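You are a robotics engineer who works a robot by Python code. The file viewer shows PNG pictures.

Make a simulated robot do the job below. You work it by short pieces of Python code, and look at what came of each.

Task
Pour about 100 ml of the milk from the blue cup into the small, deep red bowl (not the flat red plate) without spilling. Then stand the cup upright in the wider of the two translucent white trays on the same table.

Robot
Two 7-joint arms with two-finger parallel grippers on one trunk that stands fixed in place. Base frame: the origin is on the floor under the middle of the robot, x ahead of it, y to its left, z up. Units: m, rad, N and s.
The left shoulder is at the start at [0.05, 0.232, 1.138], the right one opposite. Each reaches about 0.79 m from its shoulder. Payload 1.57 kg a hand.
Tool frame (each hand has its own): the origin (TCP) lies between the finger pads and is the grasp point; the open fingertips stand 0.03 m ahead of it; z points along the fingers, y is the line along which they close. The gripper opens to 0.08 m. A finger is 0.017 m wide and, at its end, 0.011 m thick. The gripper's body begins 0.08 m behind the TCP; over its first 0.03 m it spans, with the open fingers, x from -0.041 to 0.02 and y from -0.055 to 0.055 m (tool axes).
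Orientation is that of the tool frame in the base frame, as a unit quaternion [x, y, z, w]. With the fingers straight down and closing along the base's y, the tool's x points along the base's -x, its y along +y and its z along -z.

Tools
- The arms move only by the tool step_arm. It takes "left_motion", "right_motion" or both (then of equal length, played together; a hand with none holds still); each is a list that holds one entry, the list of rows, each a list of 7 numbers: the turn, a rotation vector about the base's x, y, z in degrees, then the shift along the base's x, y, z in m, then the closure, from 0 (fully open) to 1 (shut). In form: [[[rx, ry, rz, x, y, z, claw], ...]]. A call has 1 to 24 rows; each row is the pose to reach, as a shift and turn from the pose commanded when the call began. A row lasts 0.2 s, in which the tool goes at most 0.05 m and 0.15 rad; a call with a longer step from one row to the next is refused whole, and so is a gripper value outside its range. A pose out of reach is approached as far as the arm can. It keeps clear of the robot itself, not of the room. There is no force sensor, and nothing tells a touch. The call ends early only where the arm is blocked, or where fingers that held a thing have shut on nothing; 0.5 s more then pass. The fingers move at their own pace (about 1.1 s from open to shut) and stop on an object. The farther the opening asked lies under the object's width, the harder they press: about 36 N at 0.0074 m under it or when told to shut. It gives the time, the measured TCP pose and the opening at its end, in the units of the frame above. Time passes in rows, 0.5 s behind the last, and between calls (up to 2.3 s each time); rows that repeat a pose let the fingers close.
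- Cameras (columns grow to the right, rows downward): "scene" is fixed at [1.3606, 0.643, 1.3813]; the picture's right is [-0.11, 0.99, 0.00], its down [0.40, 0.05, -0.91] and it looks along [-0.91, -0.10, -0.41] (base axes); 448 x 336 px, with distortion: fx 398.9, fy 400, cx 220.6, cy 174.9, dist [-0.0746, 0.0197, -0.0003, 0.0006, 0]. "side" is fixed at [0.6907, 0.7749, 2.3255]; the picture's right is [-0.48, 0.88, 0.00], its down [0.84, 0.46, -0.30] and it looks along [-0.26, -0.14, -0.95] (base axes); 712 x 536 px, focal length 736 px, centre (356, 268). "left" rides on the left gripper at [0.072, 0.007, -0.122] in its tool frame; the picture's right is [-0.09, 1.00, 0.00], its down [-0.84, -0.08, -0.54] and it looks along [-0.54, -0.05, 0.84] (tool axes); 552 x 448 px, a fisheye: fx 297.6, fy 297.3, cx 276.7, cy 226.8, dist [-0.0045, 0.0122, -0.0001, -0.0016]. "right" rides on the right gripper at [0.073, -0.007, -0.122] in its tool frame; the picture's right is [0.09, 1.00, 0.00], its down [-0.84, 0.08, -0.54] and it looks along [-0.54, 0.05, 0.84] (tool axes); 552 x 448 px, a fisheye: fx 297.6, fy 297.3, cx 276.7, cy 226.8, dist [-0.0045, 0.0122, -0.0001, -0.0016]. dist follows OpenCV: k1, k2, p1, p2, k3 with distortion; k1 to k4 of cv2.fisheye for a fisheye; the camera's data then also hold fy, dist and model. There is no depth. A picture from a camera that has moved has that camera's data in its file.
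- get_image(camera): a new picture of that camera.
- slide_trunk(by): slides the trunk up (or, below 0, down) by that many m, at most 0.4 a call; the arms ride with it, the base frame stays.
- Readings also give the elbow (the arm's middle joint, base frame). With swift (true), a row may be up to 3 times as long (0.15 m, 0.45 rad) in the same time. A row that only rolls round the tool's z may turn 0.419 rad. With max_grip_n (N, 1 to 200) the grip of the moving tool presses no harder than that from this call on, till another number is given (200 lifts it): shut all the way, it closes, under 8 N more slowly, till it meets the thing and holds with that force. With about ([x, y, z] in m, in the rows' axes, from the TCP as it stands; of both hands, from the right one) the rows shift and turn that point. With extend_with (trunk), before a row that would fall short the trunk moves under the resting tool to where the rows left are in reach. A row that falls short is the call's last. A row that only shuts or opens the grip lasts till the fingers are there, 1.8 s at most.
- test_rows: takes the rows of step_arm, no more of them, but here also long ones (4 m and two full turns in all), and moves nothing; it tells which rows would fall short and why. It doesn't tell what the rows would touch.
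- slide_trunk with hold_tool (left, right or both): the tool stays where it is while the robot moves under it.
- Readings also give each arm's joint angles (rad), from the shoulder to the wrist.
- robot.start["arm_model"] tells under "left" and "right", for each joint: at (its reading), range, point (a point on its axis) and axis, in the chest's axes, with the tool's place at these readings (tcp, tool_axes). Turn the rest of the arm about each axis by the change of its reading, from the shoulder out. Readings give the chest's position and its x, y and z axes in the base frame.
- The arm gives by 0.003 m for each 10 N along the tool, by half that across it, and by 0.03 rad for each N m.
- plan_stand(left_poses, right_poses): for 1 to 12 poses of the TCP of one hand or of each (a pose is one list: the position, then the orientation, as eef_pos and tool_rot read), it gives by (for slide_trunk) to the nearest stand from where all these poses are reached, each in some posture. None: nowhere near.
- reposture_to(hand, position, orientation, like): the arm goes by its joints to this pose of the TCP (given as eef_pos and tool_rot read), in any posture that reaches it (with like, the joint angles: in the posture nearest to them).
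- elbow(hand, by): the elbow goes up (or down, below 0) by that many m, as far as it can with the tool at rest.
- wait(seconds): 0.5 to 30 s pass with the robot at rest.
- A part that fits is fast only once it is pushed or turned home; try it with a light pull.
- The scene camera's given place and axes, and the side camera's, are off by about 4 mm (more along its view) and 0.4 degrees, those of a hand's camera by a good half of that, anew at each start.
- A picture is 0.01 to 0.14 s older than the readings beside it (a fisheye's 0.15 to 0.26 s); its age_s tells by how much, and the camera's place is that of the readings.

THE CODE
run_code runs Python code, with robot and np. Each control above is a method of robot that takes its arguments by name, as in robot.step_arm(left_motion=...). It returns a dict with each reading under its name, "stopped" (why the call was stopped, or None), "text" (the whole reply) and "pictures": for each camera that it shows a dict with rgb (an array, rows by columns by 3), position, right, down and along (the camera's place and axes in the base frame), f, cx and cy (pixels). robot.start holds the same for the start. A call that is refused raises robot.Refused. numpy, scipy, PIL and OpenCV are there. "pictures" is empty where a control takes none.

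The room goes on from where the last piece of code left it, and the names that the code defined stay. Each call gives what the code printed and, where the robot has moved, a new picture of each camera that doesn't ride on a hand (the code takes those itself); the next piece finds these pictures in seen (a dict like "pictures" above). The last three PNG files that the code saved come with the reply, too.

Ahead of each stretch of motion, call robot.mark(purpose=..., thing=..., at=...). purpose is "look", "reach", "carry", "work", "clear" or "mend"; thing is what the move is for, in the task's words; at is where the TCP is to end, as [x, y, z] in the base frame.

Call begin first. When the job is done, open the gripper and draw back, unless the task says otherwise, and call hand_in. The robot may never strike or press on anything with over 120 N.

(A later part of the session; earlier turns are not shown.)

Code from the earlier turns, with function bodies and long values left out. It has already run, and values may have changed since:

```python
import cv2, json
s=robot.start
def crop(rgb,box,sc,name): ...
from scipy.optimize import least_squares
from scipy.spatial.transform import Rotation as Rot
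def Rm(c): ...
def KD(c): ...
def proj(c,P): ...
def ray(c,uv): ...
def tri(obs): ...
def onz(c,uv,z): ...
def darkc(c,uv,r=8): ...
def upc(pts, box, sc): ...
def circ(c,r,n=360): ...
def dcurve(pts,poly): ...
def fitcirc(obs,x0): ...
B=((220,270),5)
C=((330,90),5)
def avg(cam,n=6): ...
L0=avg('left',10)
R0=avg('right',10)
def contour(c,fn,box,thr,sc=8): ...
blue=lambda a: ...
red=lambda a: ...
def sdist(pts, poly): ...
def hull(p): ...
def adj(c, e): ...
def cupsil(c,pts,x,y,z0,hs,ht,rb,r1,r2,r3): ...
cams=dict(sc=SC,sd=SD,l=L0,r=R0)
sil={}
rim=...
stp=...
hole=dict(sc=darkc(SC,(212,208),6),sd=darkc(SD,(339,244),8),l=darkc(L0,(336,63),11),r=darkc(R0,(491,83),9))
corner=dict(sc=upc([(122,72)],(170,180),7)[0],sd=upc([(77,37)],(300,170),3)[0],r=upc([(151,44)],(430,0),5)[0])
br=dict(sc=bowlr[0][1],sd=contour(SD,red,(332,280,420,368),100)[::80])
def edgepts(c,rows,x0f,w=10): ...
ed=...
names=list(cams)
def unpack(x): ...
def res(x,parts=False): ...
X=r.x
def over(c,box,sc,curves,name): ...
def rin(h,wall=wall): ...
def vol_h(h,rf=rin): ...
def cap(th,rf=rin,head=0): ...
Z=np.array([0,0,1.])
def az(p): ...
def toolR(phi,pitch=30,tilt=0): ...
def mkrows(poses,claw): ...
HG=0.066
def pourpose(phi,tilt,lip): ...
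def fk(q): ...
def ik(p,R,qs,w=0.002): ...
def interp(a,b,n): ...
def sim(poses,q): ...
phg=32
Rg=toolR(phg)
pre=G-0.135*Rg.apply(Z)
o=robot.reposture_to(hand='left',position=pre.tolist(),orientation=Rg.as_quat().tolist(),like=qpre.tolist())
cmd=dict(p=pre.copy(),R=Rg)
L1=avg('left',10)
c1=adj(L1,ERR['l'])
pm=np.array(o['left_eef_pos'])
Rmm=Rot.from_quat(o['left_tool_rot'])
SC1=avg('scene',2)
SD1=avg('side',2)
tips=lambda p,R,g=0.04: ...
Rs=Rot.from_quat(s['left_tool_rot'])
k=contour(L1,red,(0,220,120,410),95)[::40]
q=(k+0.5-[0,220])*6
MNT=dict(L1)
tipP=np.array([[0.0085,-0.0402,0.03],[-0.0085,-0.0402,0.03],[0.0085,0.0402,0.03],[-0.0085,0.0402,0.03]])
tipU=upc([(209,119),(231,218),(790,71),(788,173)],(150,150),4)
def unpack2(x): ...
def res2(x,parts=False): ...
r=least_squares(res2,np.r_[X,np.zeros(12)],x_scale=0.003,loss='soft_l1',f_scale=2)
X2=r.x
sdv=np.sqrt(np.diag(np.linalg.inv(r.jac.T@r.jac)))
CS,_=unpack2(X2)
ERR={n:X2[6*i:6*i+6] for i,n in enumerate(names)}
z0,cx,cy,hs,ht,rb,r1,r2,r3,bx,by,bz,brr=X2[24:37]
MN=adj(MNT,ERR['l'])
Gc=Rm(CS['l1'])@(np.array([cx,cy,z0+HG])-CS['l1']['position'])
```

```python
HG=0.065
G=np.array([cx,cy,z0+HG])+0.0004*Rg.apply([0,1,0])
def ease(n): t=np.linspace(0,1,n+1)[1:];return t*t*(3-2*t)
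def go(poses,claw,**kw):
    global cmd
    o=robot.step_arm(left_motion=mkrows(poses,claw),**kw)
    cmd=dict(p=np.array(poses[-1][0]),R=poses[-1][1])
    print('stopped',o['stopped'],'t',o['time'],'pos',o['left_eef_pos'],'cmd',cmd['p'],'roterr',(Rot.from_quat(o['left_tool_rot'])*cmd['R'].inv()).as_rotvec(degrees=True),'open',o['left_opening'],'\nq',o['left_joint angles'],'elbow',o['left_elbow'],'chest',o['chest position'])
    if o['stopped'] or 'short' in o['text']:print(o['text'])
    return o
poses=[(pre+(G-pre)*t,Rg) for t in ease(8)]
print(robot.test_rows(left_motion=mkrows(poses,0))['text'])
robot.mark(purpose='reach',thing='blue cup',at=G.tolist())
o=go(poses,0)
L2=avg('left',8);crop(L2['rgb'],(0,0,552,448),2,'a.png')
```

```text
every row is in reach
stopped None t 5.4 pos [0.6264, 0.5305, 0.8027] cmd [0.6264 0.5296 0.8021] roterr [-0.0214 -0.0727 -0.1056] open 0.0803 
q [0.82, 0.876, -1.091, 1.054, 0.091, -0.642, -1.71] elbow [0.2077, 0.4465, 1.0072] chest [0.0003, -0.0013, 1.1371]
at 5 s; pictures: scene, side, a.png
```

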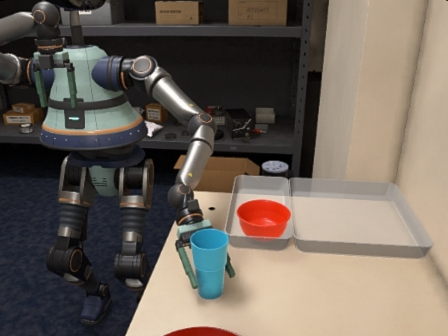

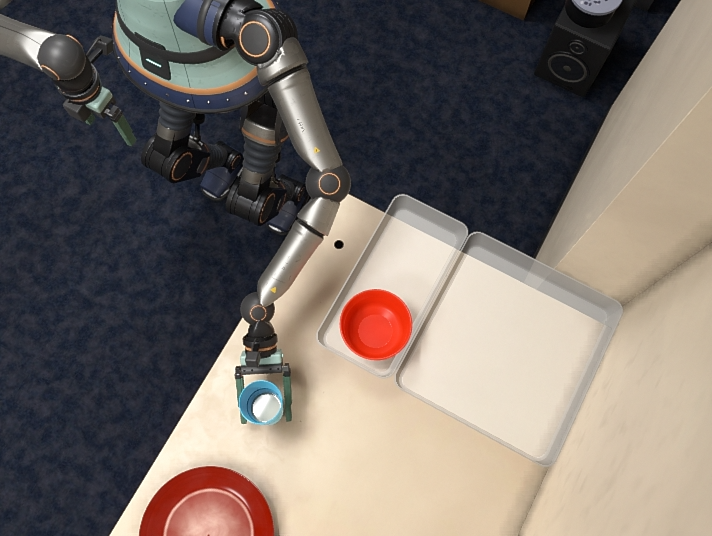

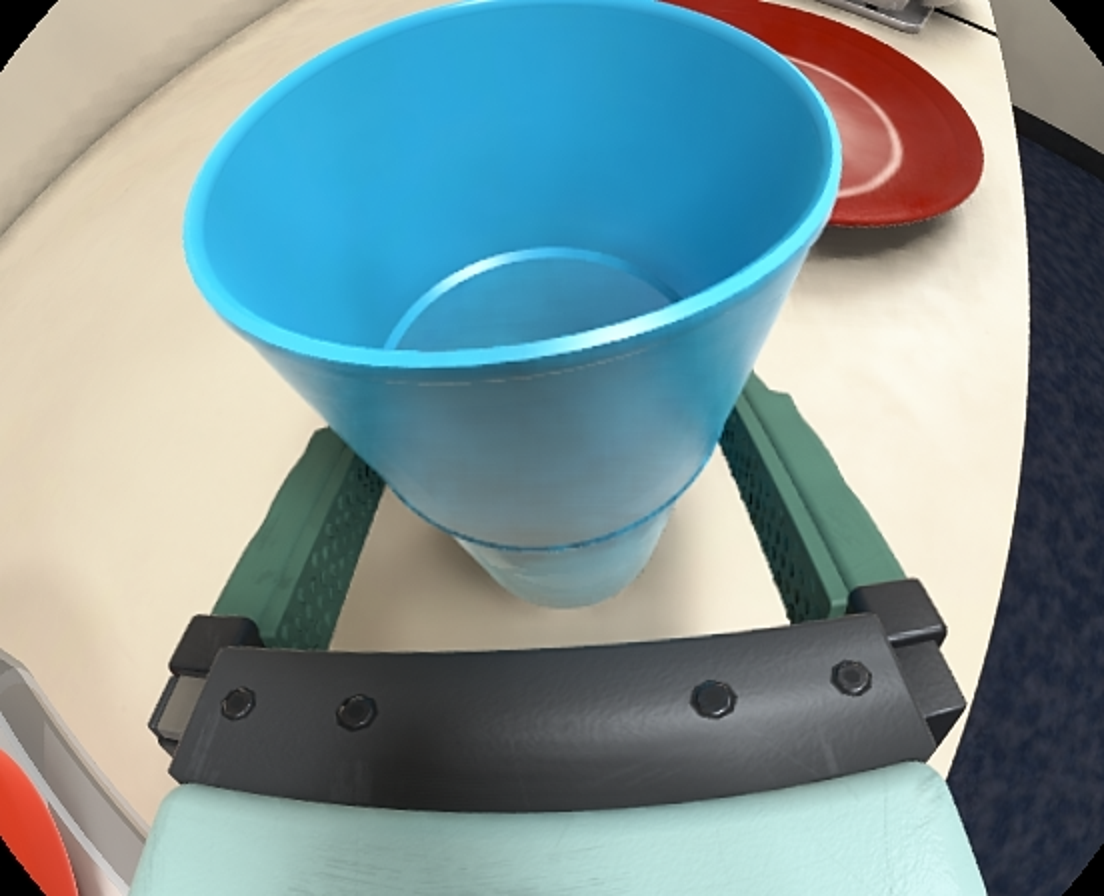

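```python
L2=avg('left',8)
robot.mark(purpose='reach',thing='blue cup',at=G.tolist())
o=go([(G,Rg)],1,max_grip_n=25)
L3=avg('left',8);L3=avg('left',8)
def handcam(pic,p,R):
    c=dict(MN);c['rgb']=pic['rgb'];c['position']=p+R.apply(MN['position'])
    for k in('right','down','along'):c[k]=R.apply(MN[k])
    return c
cur=[(circ([cx,cy,z0+h],r_,120),col) for h,r_,col in [(ht,r3,'red'),(hs,r2,'red'),(0.002,rb,'red'),(hs,r1-0.002,'yellow'),(0.06,0.031,'white'),(0.05,0.0305,'black')]]
over(handcam(L2,G,Rg),(80,0,440,320),3,cur,'a.png');over(handcam(L3,G,Rg),(80,0,440,320),3,cur,'b.png')
```

```text
stopped None t 6.8 pos [0.6265, 0.5306, 0.8029] cmd [0.6264 0.5296 0.8021] roterr [ 0.1013 -0.1407 -0.0662] open 0.0688 
q [0.82, 0.876, -1.091, 1.054, 0.091, -0.644, -1.712] elbow [0.2077, 0.4465, 1.0072] chest [0.0004, -0.0013, 1.1371]
at 7 s; pictures: scene, side, a.png, b.png
```

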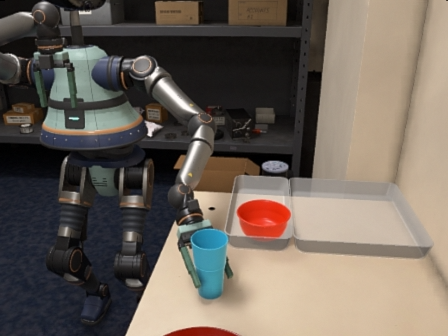

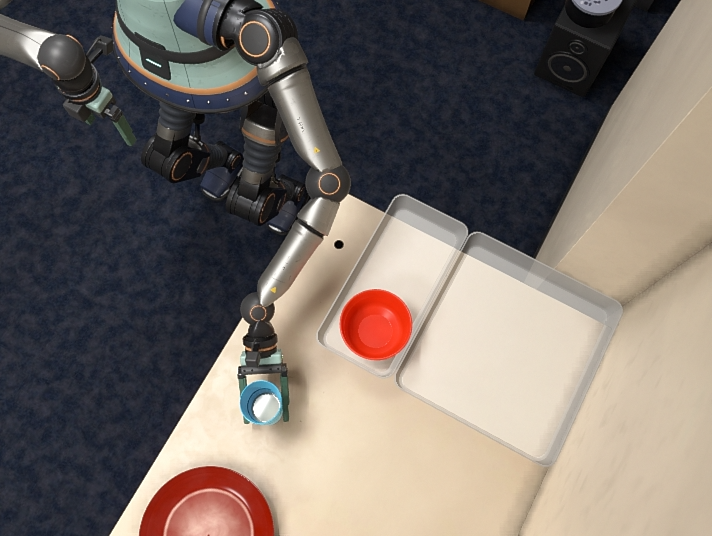

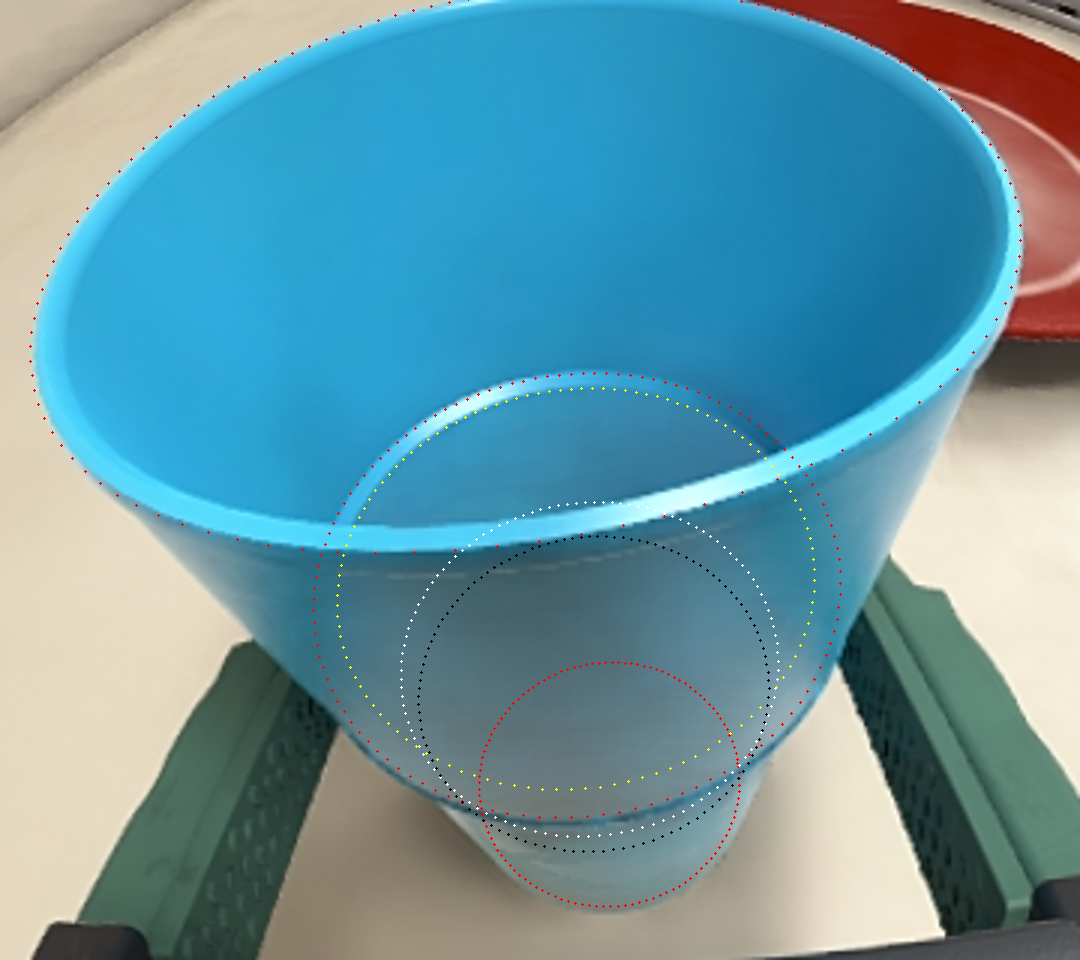

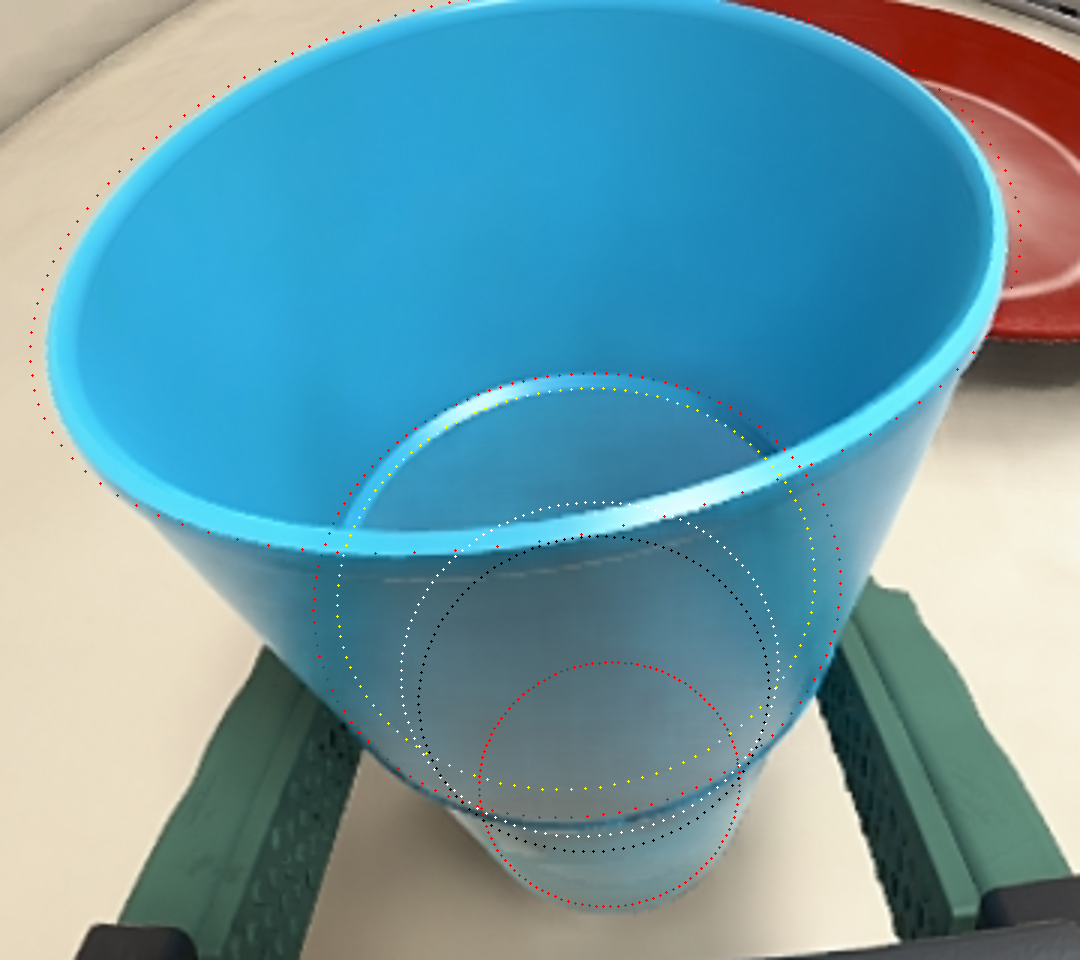

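```python
# points of cup and hand in the tool frame
R00=toolR(0)
cupP=np.vstack([circ([0,0,h-HG],float(rin(h,0)),48) for h in np.linspace(0,ht,40)]);cupT=R00.inv().apply(cupP)
def box(xs,ys,zs,d=0.004): return np.array(np.meshgrid(*[np.linspace(a,b,max(2,int(abs(b-a)/d)+1)) for a,b in(xs,ys,zs)])).reshape(3,-1).T
handT=np.vstack([box((-.0085,.0085),(sg*.034,sg*.046),(-.008,.031)) for sg in(1,-1)]+[box((-.012,.012),(sg*.034,sg*.051),(-.08,-.008)) for sg in(1,-1)]+[box((-.041,.02),(-.055,.055),(-.14,-.08),.008),box((-.04,.04),(-.04,.04),(-.25,-.14),.01),box((.055,.095),(-.015,.03),(-.15,-.11),.008)])
bowlP=np.vstack([circ([bx,by,bz-d],r_,120) for d,r_ in[(0,.076),(0,.072),(.02,.069),(.04,.063)]])
def rect(x0,x1,y0,y1,z): return np.vstack([box((x0,x1),(y,y),(z,z)) for y in(y0,y1)]+[box((x,x),(y0,y1),(z,z)) for x in(x0,x1)])
trayP=np.vstack([rect(.063,.458,.542,.724,.792),rect(.063,.458,.73,1.095,.792)])
from scipy.spatial import cKDTree
tb,tt=cKDTree(bowlP),cKDTree(trayP)
def clear(p,R):
    a=p+R.apply(cupT);b=p+R.apply(handT)
    return np.array([tb.query(a)[0].min(),tb.query(b)[0].min(),tt.query(a)[0].min(),tt.query(b)[0].min(),a[:,2].min(),b[:,2].min()]).round(3)
for php in (60,68):
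  for off in (0.015,0.025):
    for tilt,lz in [(60,.87),(66,.858),(70,.852),(76,.845),(80,.84)]:
        lip=np.array([bx,by,lz])-off*np.cross(az(php),Z);print(php,off,tilt,lz,clear(*pourpose(php,tilt,lip)),pourpose(php,tilt,lip)[0])
```

```text
60 0.015 60 0.87 [0.027 0.011 0.015 0.022 0.807 0.813] [0.2721 0.7011 0.8648]
60 0.015 66 0.858 [0.024 0.008 0.018 0.019 0.81  0.811] [0.272  0.7011 0.8626]
60 0.015 70 0.852 [0.023 0.007 0.022 0.02  0.814 0.812] [0.2725 0.7008 0.8632]
60 0.015 76 0.845 [0.023 0.008 0.03  0.024 0.822 0.814] [0.274  0.7    0.8659]
60 0.015 80 0.84 [0.022 0.008 0.035 0.026 0.827 0.814] [0.2754 0.6991 0.8673]
60 0.025 60 0.87 [0.031 0.015 0.015 0.022 0.807 0.813] [0.2634 0.7061 0.8648]
60 0.025 66 0.858 [0.026 0.012 0.018 0.02  0.81  0.811] [0.2634 0.7061 0.8626]
60 0.025 70 0.852 [0.025 0.011 0.022 0.02  0.814 0.812] [0.2639 0.7058 0.8632]
60 0.025 76 0.845 [0.024 0.011 0.03  0.024 0.822 0.814] [0.2653 0.705  0.8659]
60 0.025 80 0.84 [0.023 0.01  0.036 0.026 0.827 0.814] [0.2668 0.7041 0.8673]
68 0.015 60 0.87 [0.027 0.01  0.02  0.027 0.807 0.813] [0.2654 0.6874 0.8648]
68 0.015 66 0.858 [0.024 0.008 0.021 0.024 0.81  0.811] [0.2654 0.6874 0.8626]
68 0.015 70 0.852 [0.023 0.007 0.025 0.024 0.814 0.812] [0.2659 0.6872 0.8632]
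68 0.015 76 0.845 [0.023 0.008 0.032 0.027 0.822 0.814] [0.2674 0.6866 0.8659]
68 0.015 80 0.84 [0.022 0.008 0.038 0.027 0.827 0.814] [0.269  0.6859 0.8673]
68 0.025 60 0.87 [0.032 0.015 0.018 0.025 0.807 0.813] [0.2561 0.6911 0.8648]
68 0.025 66 0.858 [0.026 0.012 0.02  0.022 0.81  0.811] [0.2561 0.6911 0.8626]
68 0.025 70 0.852 [0.025 0.011 0.024 0.022 0.814 0.812] [0.2566 0.6909 0.8632]
68 0.025 76 0.845 [0.024 0.011 0.032 0.025 0.822 0.814] [0.2582 0.6903 0.8659]
68 0.025 80 0.84 [0.023 0.01  0.037 0.027 0.827 0.814] [0.2597 0.6897 0.8673]
at 7 s; pictures: none, as the robot has not moved
```

```python
php=62;OFF=0.02
def lipat(t): return np.array([bx,by,np.interp(t,[0,20,40,60,66,70,76,80,90],[0.99,0.955,0.913,.872,.860,.854,.846,.841,.835])])-OFF*np.cross(az(php),Z)
def pp(t):
    p,R=pourpose(php,t,lipat(t))
    if t<60: p[:2]=pourpose(php,60,lipat(60))[0][:2]
    return p,R
sm=lambda t:(lambda u:u*u*(3-2*u))(np.clip(t,0,1))
E=pp(0)[0];print(E)
N=20;carry=[]
for i in range(1,N+1):
    u=sm((i-2)/(N-2));p=G+(E-G)*u;p[2]=G[2]+(E[2]-G[2])*sm(i/8)
    carry.append((p,toolR(phg+(php-phg)*u)))
print(np.array([clear(*a) for a in carry]).min(0))
print(np.array([clear(*pp(t)) for t in range(0,84,4)]).min(0))
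PL=np.array([0.25,0.87,0.803])
print(robot.test_rows(left_motion=mkrows(carry[1::2]+[pp(t) for t in (20,40,60,70,82,50,0)]+[(PL+[0,0,0.09],toolR(75)),(PL,toolR(75))],1))['text'])
t=robot.test_rows(left_motion=mkrows(carry,1))['text'];print(t)
```

```text
[0.2658 0.7001 0.9058]
[0.028 0.07  0.049 0.06  0.742 0.784]
[0.023 0.01  0.016 0.022 0.807 0.814]
every row is in reach
every row is in reach
at 7 s; pictures: scene, side
```

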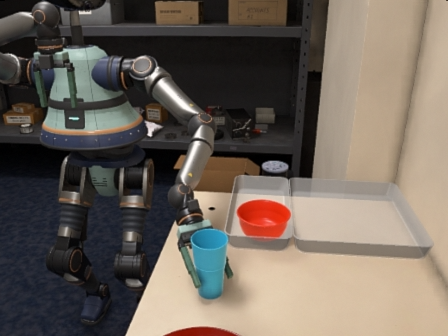

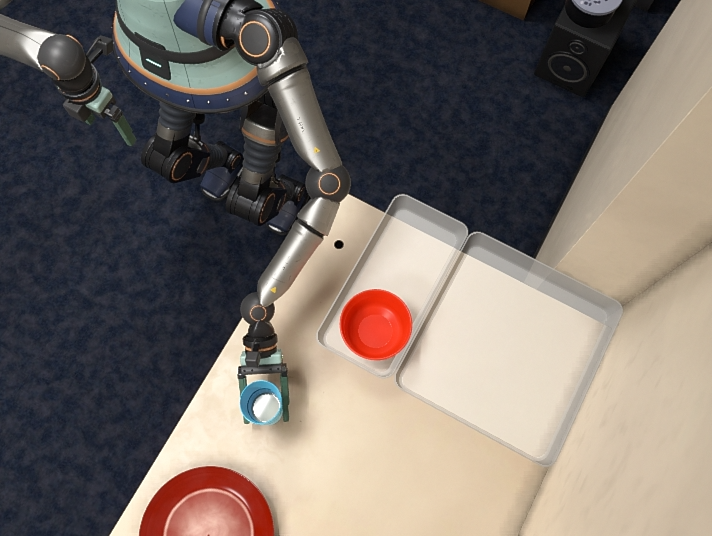

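```python
robot.mark(purpose='carry',thing='blue cup',at=E.tolist())
o=go(carry,1,max_grip_n=20)
L4=avg('left',4);L4=avg('left',8)
def cupcurves(p,R,lst): return [(p+R.apply(R00.inv().apply(circ([0,0,h-HG],r_,120))),col) for h,r_,col in lst]
c4=handcam(L4,cmd['p'],cmd['R'])
over(c4,(0,0,552,448),2,cupcurves(cmd['p'],cmd['R'],[(ht,r3,'red'),(hs,r2,'red'),(0.002,rb,'red')])+[(circ([bx,by,bz],brr,180),'blue')],'a.png')
SD4=avg('side',3);crop(SD4['rgb'],(330,220,460,370),6,'b.png')
```

```text
stopped None t 11.3 pos [0.2649, 0.701, 0.9055] cmd [0.2658 0.7001 0.9058] roterr [0.1587 0.0252 0.0742] open 0.0688 
q [0.609, 1.988, -1.457, 1.95, 0.075, -0.84, -0.862] elbow [-0.0089, 0.5087, 1.2237] chest [-0.0001, 0.0011, 1.1382]
at 11 s; pictures: scene, side, a.png, b.png
```

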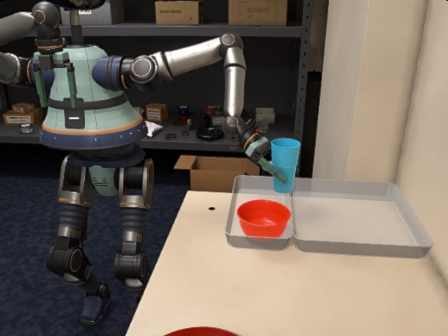

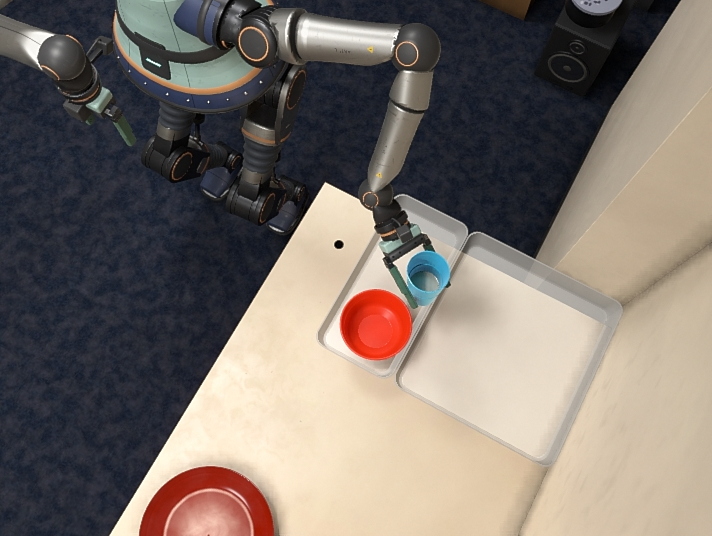

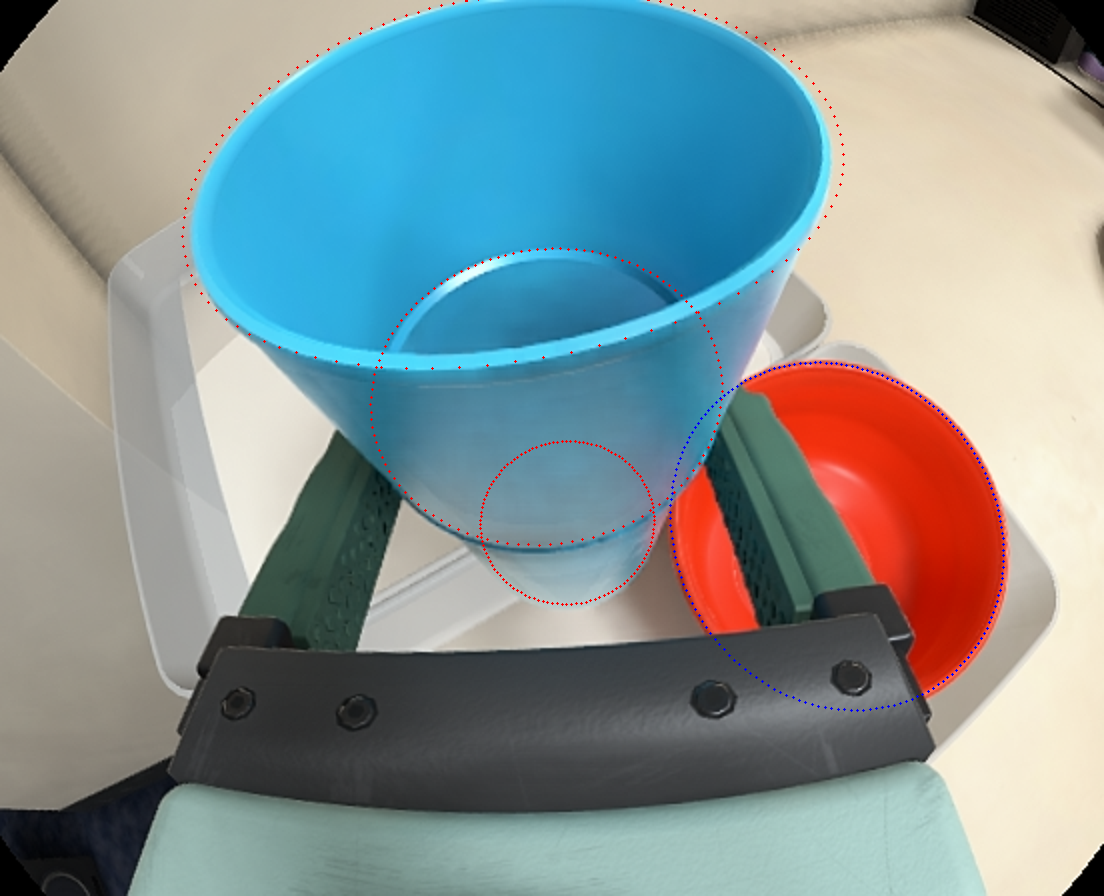

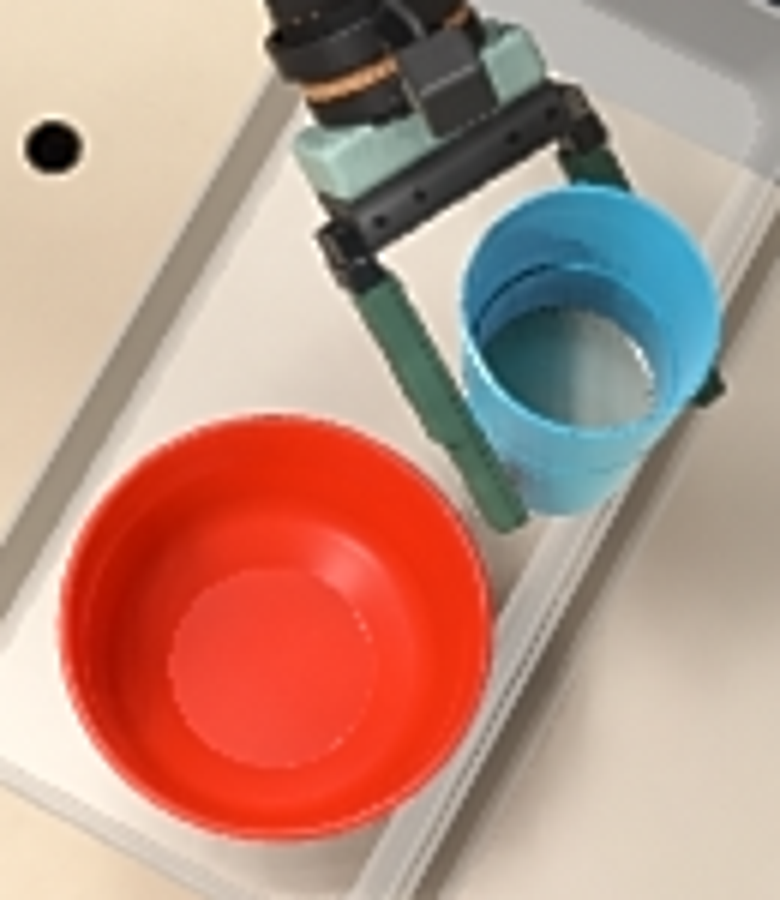

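```python
ts=62*sm(np.linspace(0,1,19)[1:]**0.85)
poses=[pp(t) for t in ts]
t=robot.test_rows(left_motion=mkrows(poses,1))['text'];print(t)
assert 'every row' in t
robot.mark(purpose='work',thing='pour the milk into the small, deep red bowl',at=pp(76)[0].tolist())
o=go(poses,1)
def look(tag):
    global Lx,SDx,SCx
    avg('left',3);Lx=avg('left',8);SDx=avg('side',2);SCx=avg('scene',2)
    LOG[tag]=(Lx,SDx,SCx,dict(cmd))
    c=handcam(Lx,cmd['p'],cmd['R'])
    over(c,(0,0,552,448),2,cupcurves(cmd['p'],cmd['R'],[(ht,r3,'red'),(0.002,rb,'red')])+[(circ([bx,by,bz],brr,180),'blue')],'a.png')
    crop(SDx['rgb'],(330,240,460,370),7,'b.png');crop(SCx['rgb'],(220,150,320,250),9,'c.png')
LOG={};look(62)
```

```text
every row is in reach
stopped None t 15.0 pos [0.2653, 0.7001, 0.8647] cmd [0.2657 0.7002 0.8661] roterr [-0.2714 -0.1503  0.0471] open 0.0688 
q [0.4, 1.555, -1.206, 1.733, 0.148, -1.56, -1.89] elbow [0.0655, 0.5253, 1.1203] chest [-0.0, 0.0012, 1.1382]
at 16 s; pictures: scene, side, a.png, b.png, c.png
```

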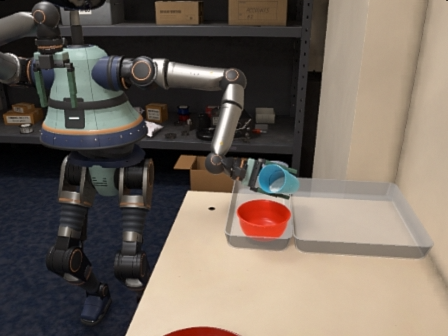

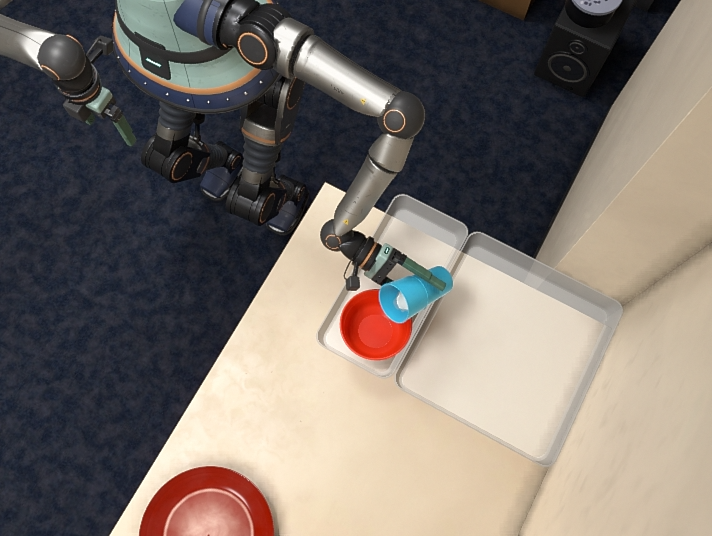

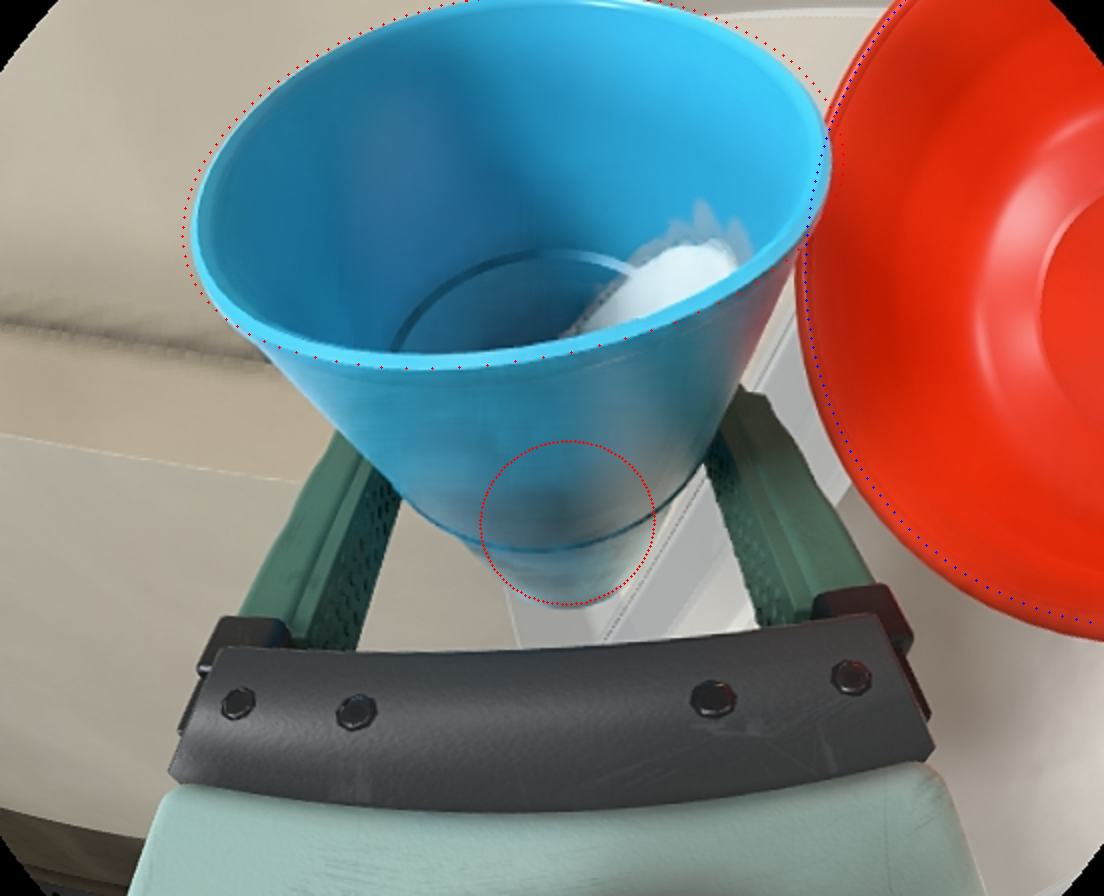

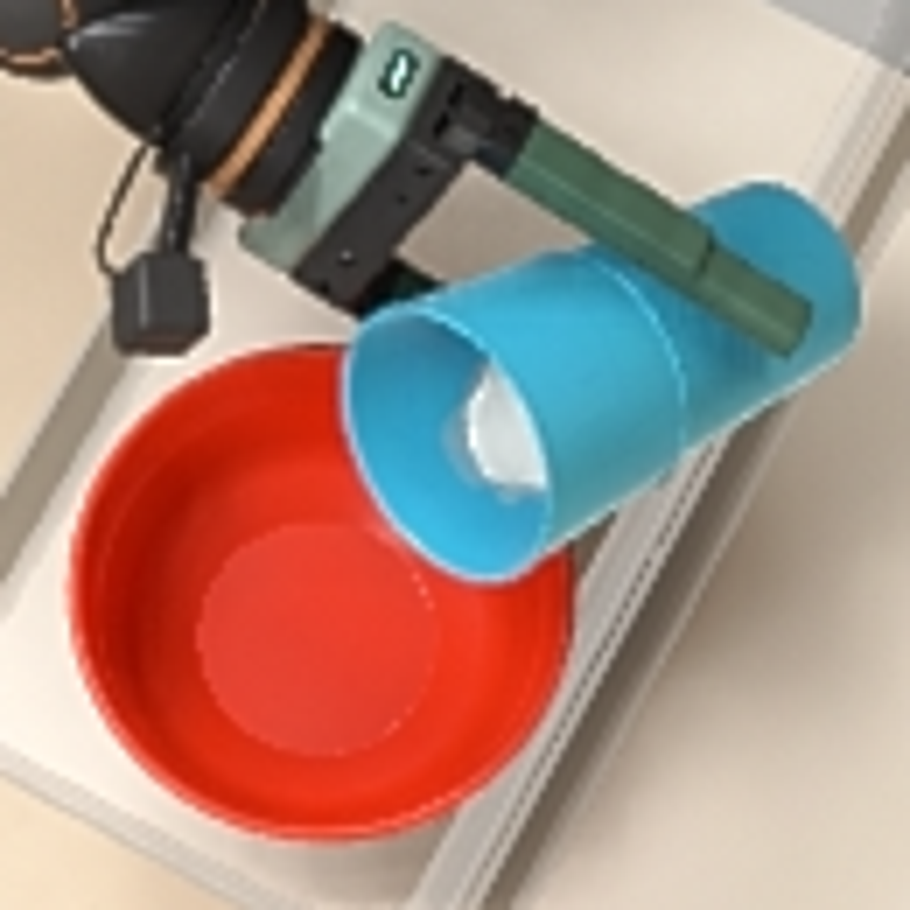

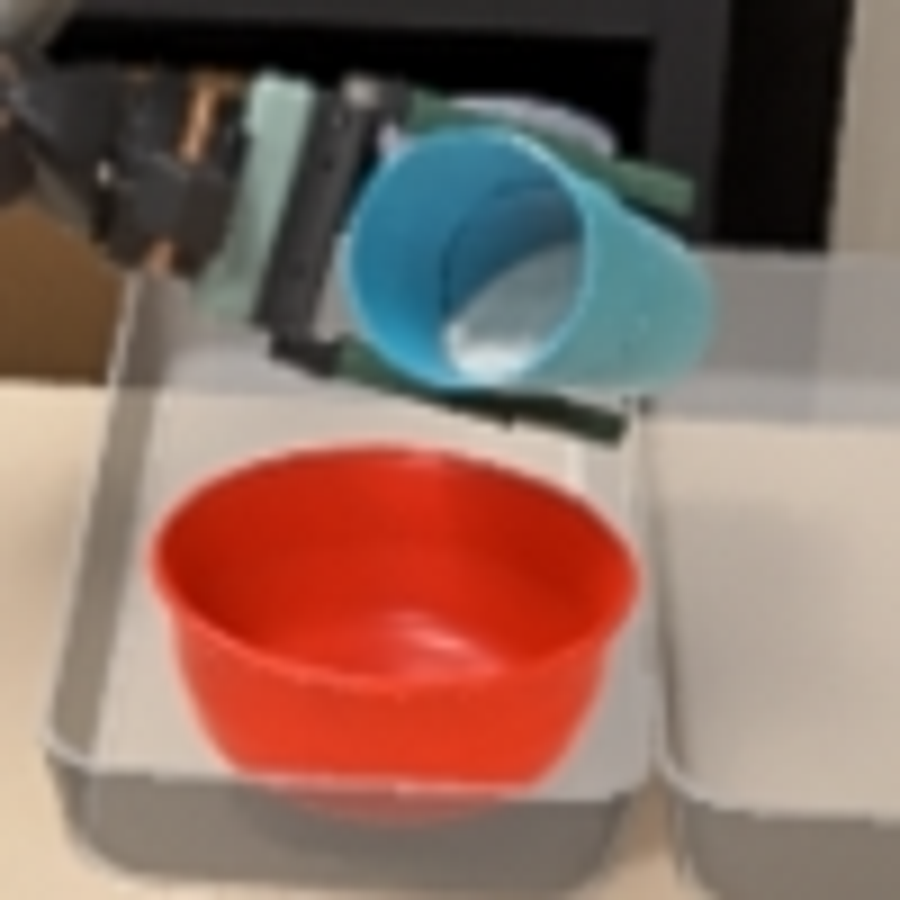

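```python
c2=handcam(L2,G,Rg)
def radii(c,pts,z): P=onz(c,pts,z);return P,np.hypot(P[:,0]-cx,P[:,1]-cy)
def fit2(P):
    A_=np.c_[2*P[:,:2],np.ones(len(P))];w=np.linalg.lstsq(A_,(P[:,:2]**2).sum(1),rcond=None)[0];return w[:2],np.sqrt(w[2]+w[:2]@w[:2])
B2=((80,0),3)
print('outer',fit2(onz(c2,upc([(34,350),(1021,220),(400,551),(700,507),(900,418),(200,100),(900,62),(120,490)],*B2),z0+ht)))
print('inner',fit2(onz(c2,upc([(66,350),(1004,220),(400,527),(700,480),(880,403),(200,124),(900,72),(140,470)],*B2),z0+ht)))
print('instep lo',radii(c2,upc([(355,520),(420,440),(600,388),(700,412),(770,453)],*B2),z0+hs)[1],'hi',radii(c2,upc([(338,520),(410,428),(600,371),(700,397),(783,448)],*B2),z0+hs+0.002)[1])
def mkr(w,sq=0): return lambda h: np.interp(h,[0,hs,hs+0.002,ht],[0.0293-w,0.0353-w,0.0368-w,0.0422-w])
def volplane(th,d,rf,h0=0.003):
    # d: level relative to inner lip (m, + above)
    H=np.linspace(h0,ht,800);t=np.radians(th);r=rf(H);u=r[-1]-((ht-H)*np.cos(t)+d)/np.sin(t)
    a=np.clip(u/r,-1,1);return (r*r*(np.arccos(a)-a*np.sqrt(1-a*a))).mean()*(ht-h0)*1e6
def shore(th,d,rf):
    H=np.linspace(0.003,ht,300);t=np.radians(th);r=rf(H);u=r[-1]-((ht-H)*np.cos(t)+d)/np.sin(t);m=abs(u)<r
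    v=np.sqrt(r[m]**2-u[m]**2);return R00.inv().apply(np.r_[np.c_[v,-u[m]*0.97,H[m]-HG],np.c_[-v,-u[m]*0.97,H[m]-HG]])
rf=mkr(0.002)
ds=[(-0.009,'red'),(-0.011,'yellow'),(-0.013,'lime'),(-0.015,'magenta')]
print([(d,round(volplane(61.8,d,rf))) for d,_ in ds])
cur=[(cmd['p']+cmd['R'].apply(shore(61.8,d,rf)),col) for d,col in ds]
over(handcam(Lx,cmd['p'],cmd['R']),(260,70,420,190),7,cur,'a.png')
over(adj(SDx,ERR['sd']),(372,275,432,330),16,cur+cupcurves(cmd['p'],cmd['R'],[(ht,r3,'black')]),'b.png')
over(adj(SCx,ERR['sc']),(252,158,305,200),20,cur+cupcurves(cmd['p'],cmd['R'],[(ht,r3,'black')]),'c.png')
for w in (0.0015,0.002,0.003):print(w,[(t,round(volplane(t,0,mkr(w)))) for t in range(64,86,1)])
```

```text
outer (array([0.6266, 0.5303]), np.float64(0.042893732496146475))
inner (array([0.6259, 0.5284]), np.float64(0.039817686319904295))
instep lo [0.0336 0.0342 0.0333 0.0332 0.0344] hi [0.0351 0.0357 0.0352 0.0343 0.0354]
[(-0.009, 155), (-0.011, 142), (-0.013, 129), (-0.015, 116)]
0.0015 [(64, 202), (65, 190), (66, 178), (67, 166), (68, 154), (69, 141), (70, 129), (71, 117), (72, 105), (73, 94), (74, 83), (75, 72), (76, 61), (77, 51), (78, 42), (79, 33), (80, 25), (81, 18), (82, 11), (83, 6), (84, 2), (85, 0)]
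0.002 [(64, 199), (65, 187), (66, 176), (67, 164), (68, 152), (69, 140), (70, 128), (71, 116), (72, 104), (73, 93), (74, 82), (75, 71), (76, 61), (77, 51), (78, 42), (79, 33), (80, 25), (81, 17), (82, 11), (83, 6), (84, 2), (85, 0)]
0.003 [(64, 192), (65, 181), (66, 171), (67, 159), (68, 148), (69, 136), (70, 125), (71, 113), (72, 102), (73, 91), (74, 80), (75, 70), (76, 60), (77, 50), (78, 41), (79, 32), (80, 24), (81, 17), (82, 11), (83, 5), (84, 2), (85, 0)]
at 16 s; pictures: a.png, b.png, c.png
```

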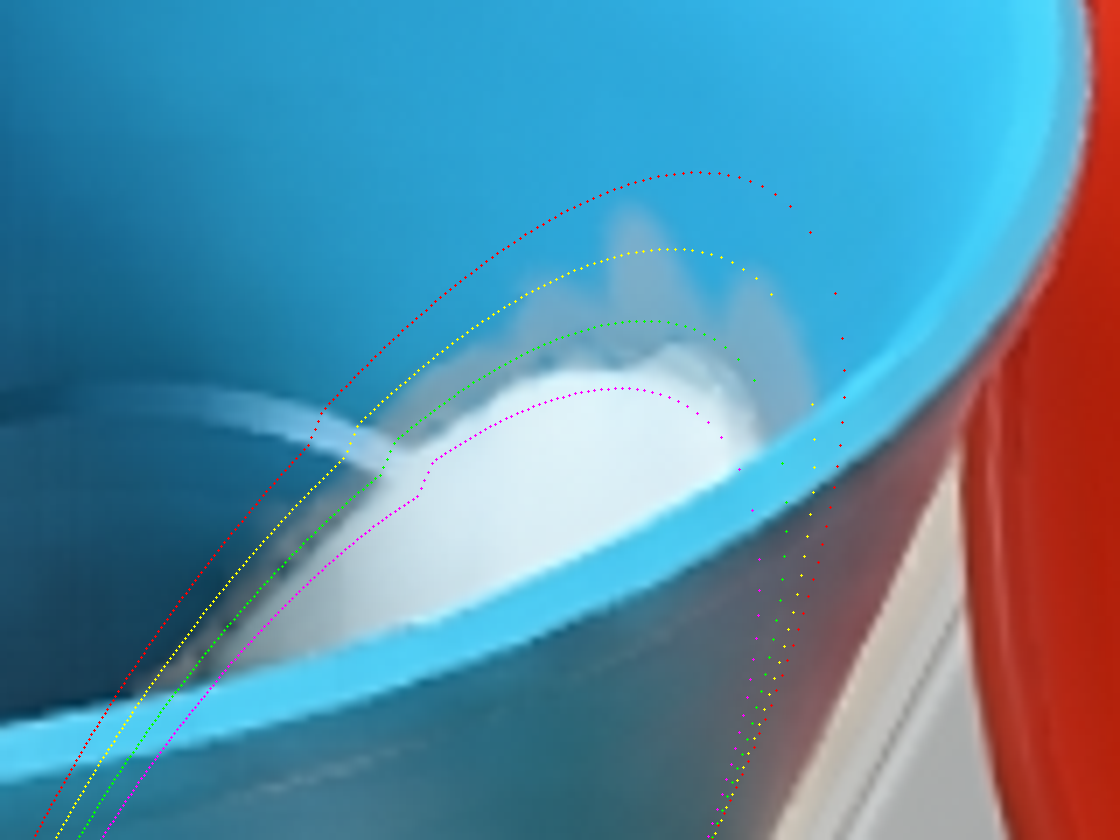

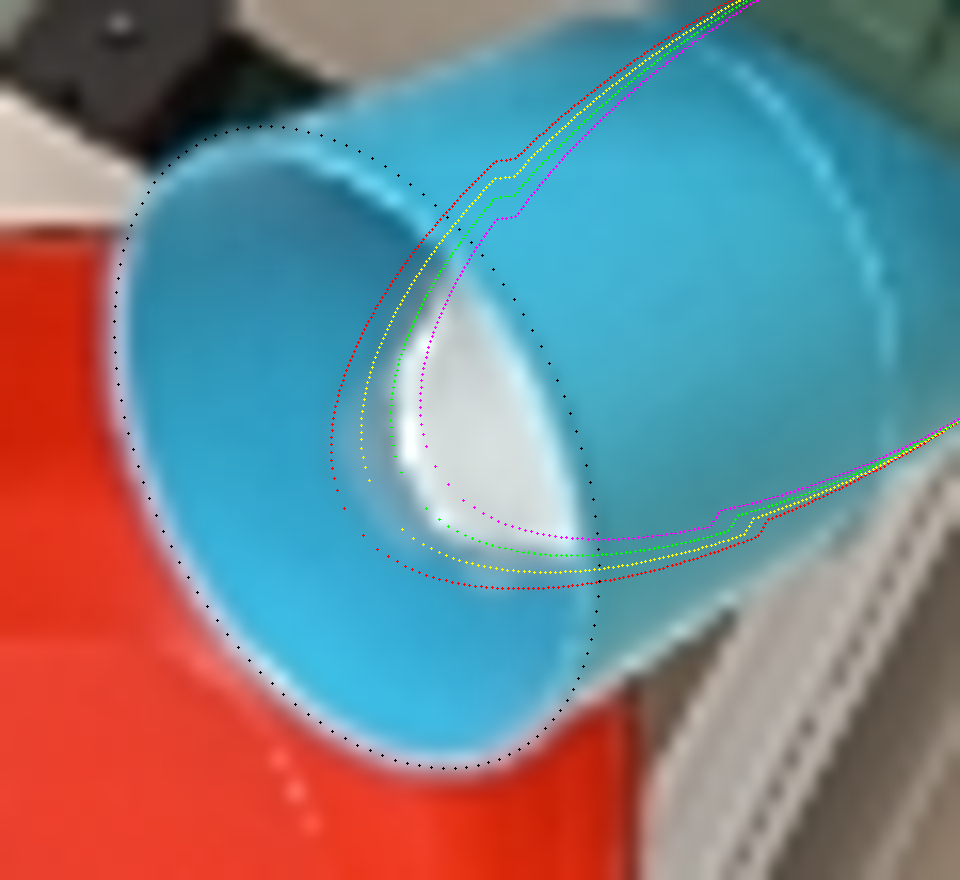

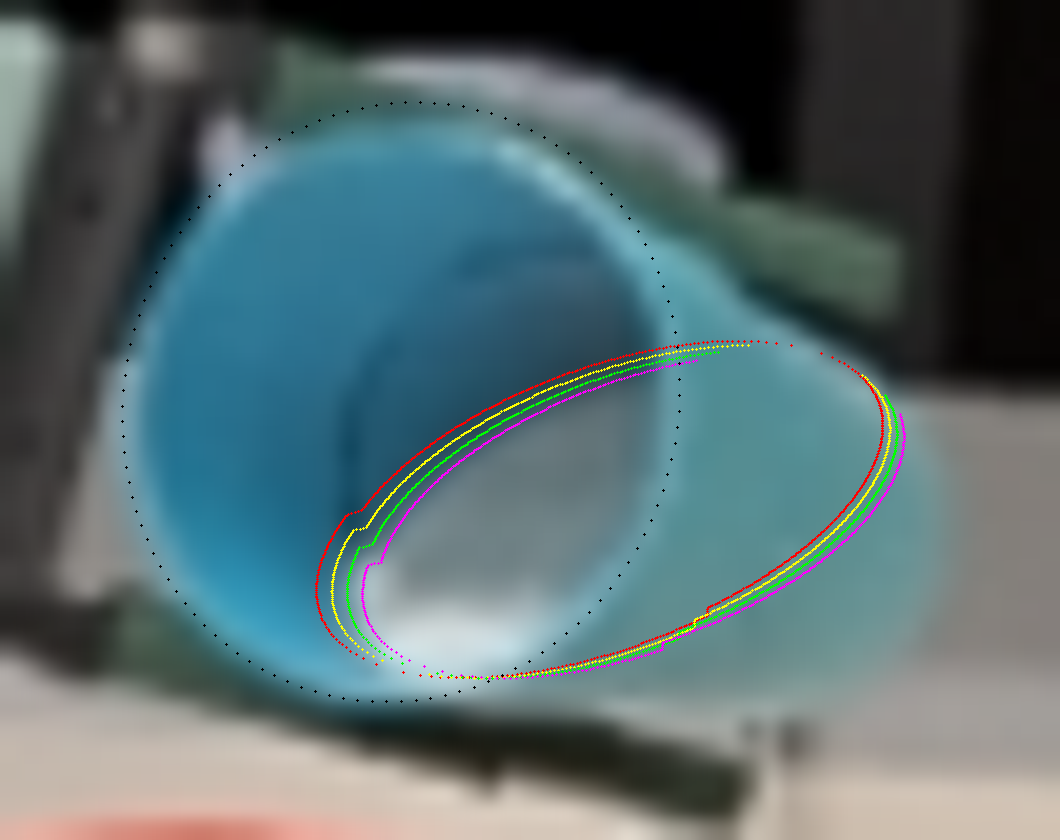

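```python
c62=handcam(LOG[62][0],np.array([0.2653,0.7001,0.8647]),LOG[62][3]['R'])
bb=[(CS['sd'],upc([(691,305),(864,305),(778,224),(778,390)],*B)),(CS['l'],upc([(563,245),(480,343),(540,180),(420,320)],*C)),
    (CS['l1'],upc([(245,600),(262,525),(255,710),(310,460)],(0,220),6)),(c62,upc([(1041,310),(1055,245),(1090,205),(1060,385)],(0,0),2))]
f=lambda x:np.concatenate([sdist(p,hull(proj(c,circ(x[:3],x[3],120)))) for c,p in bb])
r=least_squares(f,[bx,by,0.743,0.037],x_scale=0.003);print(r.x,r.fun.round(1));zb,rbb=r.x[2:]
# outer profile from silhouettes: for each z, largest r whose circle stays inside the red mask
def rmax(c,z,thr,sel):
    g=red(c['rgb'].astype(np.float32));lo,hi=0.02,0.09
    for _ in range(14):
        m=(lo+hi)/2;u=proj(c,circ([bx,by,z],m,360));u=u[sel(u)].astype(np.float32)
        ok=len(u)==0 or cv2.remap(g,u[None,:,0],u[None,:,1],cv2.INTER_LINEAR).min()>thr
        lo,hi=(m,hi) if ok else (lo,m)
    return round(lo,4)
for z in np.arange(0.740,0.812,0.004):
    print(round(z,3),rmax(CS['sc'],z,90,lambda u:u[:,1]<234.5),rmax(CS['sc'],z,45,lambda u:u[:,1]>238.5),rmax(CS['r'],z,80,lambda u:u[:,0]<550),rmax(CS['l'],z,80,lambda u:u[:,0]<550),rmax(CS['l1'],z,55,lambda u:(u[:,0]>1)&((u[:,1]<305)|(u[:,1]>373))))
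for t,lz in [(66,.862),(70,.857),(76,.851),(80,.847)]:
    print(t,clear(*pourpose(php,t,np.array([bx,by,lz])-0.014*np.cross(az(php),Z))))
```

```text
[0.3652 0.647  0.7451 0.0373] [-0.5 -0.1  0.6 -0.5  0.3 -0.5  0.7  0.2 -0.3 -1.4  1.1 -1.2  0.  -0.3  1.5 -0.5]
0.74 0.0472 0.0344 0.0416 0.0486 0.0488
0.744 0.0486 0.0401 0.0459 0.0507 0.0512
0.748 0.0506 0.0458 0.0502 0.0527 0.0537
0.752 0.0532 0.0514 0.0541 0.0547 0.0563
0.756 0.0564 0.0569 0.0573 0.0567 0.0588
0.76 0.0589 0.0625 0.0595 0.0588 0.0609
0.764 0.0606 0.0681 0.0613 0.0608 0.0626
0.768 0.062 0.0739 0.0628 0.0628 0.064
0.772 0.0634 0.0795 0.0643 0.0643 0.0654
0.776 0.0646 0.0848 0.0655 0.0656 0.0668
0.78 0.0655 0.09 0.0663 0.0669 0.0677
0.784 0.0661 0.09 0.0669 0.0682 0.0683
0.788 0.0668 0.09 0.0678 0.0693 0.069
0.792 0.0677 0.09 0.0687 0.0704 0.07
0.796 0.0688 0.09 0.0699 0.0714 0.071
0.8 0.0702 0.09 0.0713 0.0725 0.0722
0.804 0.0719 0.09 0.0728 0.0737 0.0734
0.808 0.0738 0.09 0.0745 0.0749 0.0749
0.812 0.0756 0.09 0.0763 0.0762 0.0765
66 [0.028 0.011 0.022 0.024 0.814 0.815]
70 [0.028 0.012 0.027 0.026 0.819 0.817]
76 [0.029 0.013 0.036 0.03  0.828 0.82 ]
80 [0.029 0.014 0.043 0.033 0.834 0.821]
at 16 s; pictures: none, as the robot has not moved
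```

```python
def pq(t):
    off=np.interp(t,[62,69],[0.02,0.014]);lz=np.interp(t,[62,66,70,76,80,86],[.868,.862,.857,.8505,.846,.840])
    return pourpose(php,t,np.array([bx,by,lz])-off*np.cross(az(php),Z))
ts=[62.5,63.7,65.2,66.7,68.1,69.4,70.6,71.7,72.7,73.7,74.6,75.5,76.3,77.1,77.8,78.4,78.8,79.0]
poses=[pq(t) for t in ts]
t=robot.test_rows(left_motion=mkrows(poses,1))['text'];print(t);assert 'every row' in t
robot.mark(purpose='work',thing='pour the milk into the small, deep red bowl',at=poses[-1][0].tolist())
o=go(poses,1);look(79)
```

```text
every row is in reach
stopped None t 19.8 pos [0.2744, 0.6944, 0.8736] cmd [0.2741 0.6957 0.8728] roterr [-0.1957  0.2113  0.0896] open 0.0689 
q [0.424, 1.454, -1.206, 1.655, 0.049, -1.716, -2.185] elbow [0.0767, 0.5221, 1.0937] chest [-0.0002, 0.001, 1.1382]
at 22 s; pictures: scene, side, a.png, b.png, c.png
```

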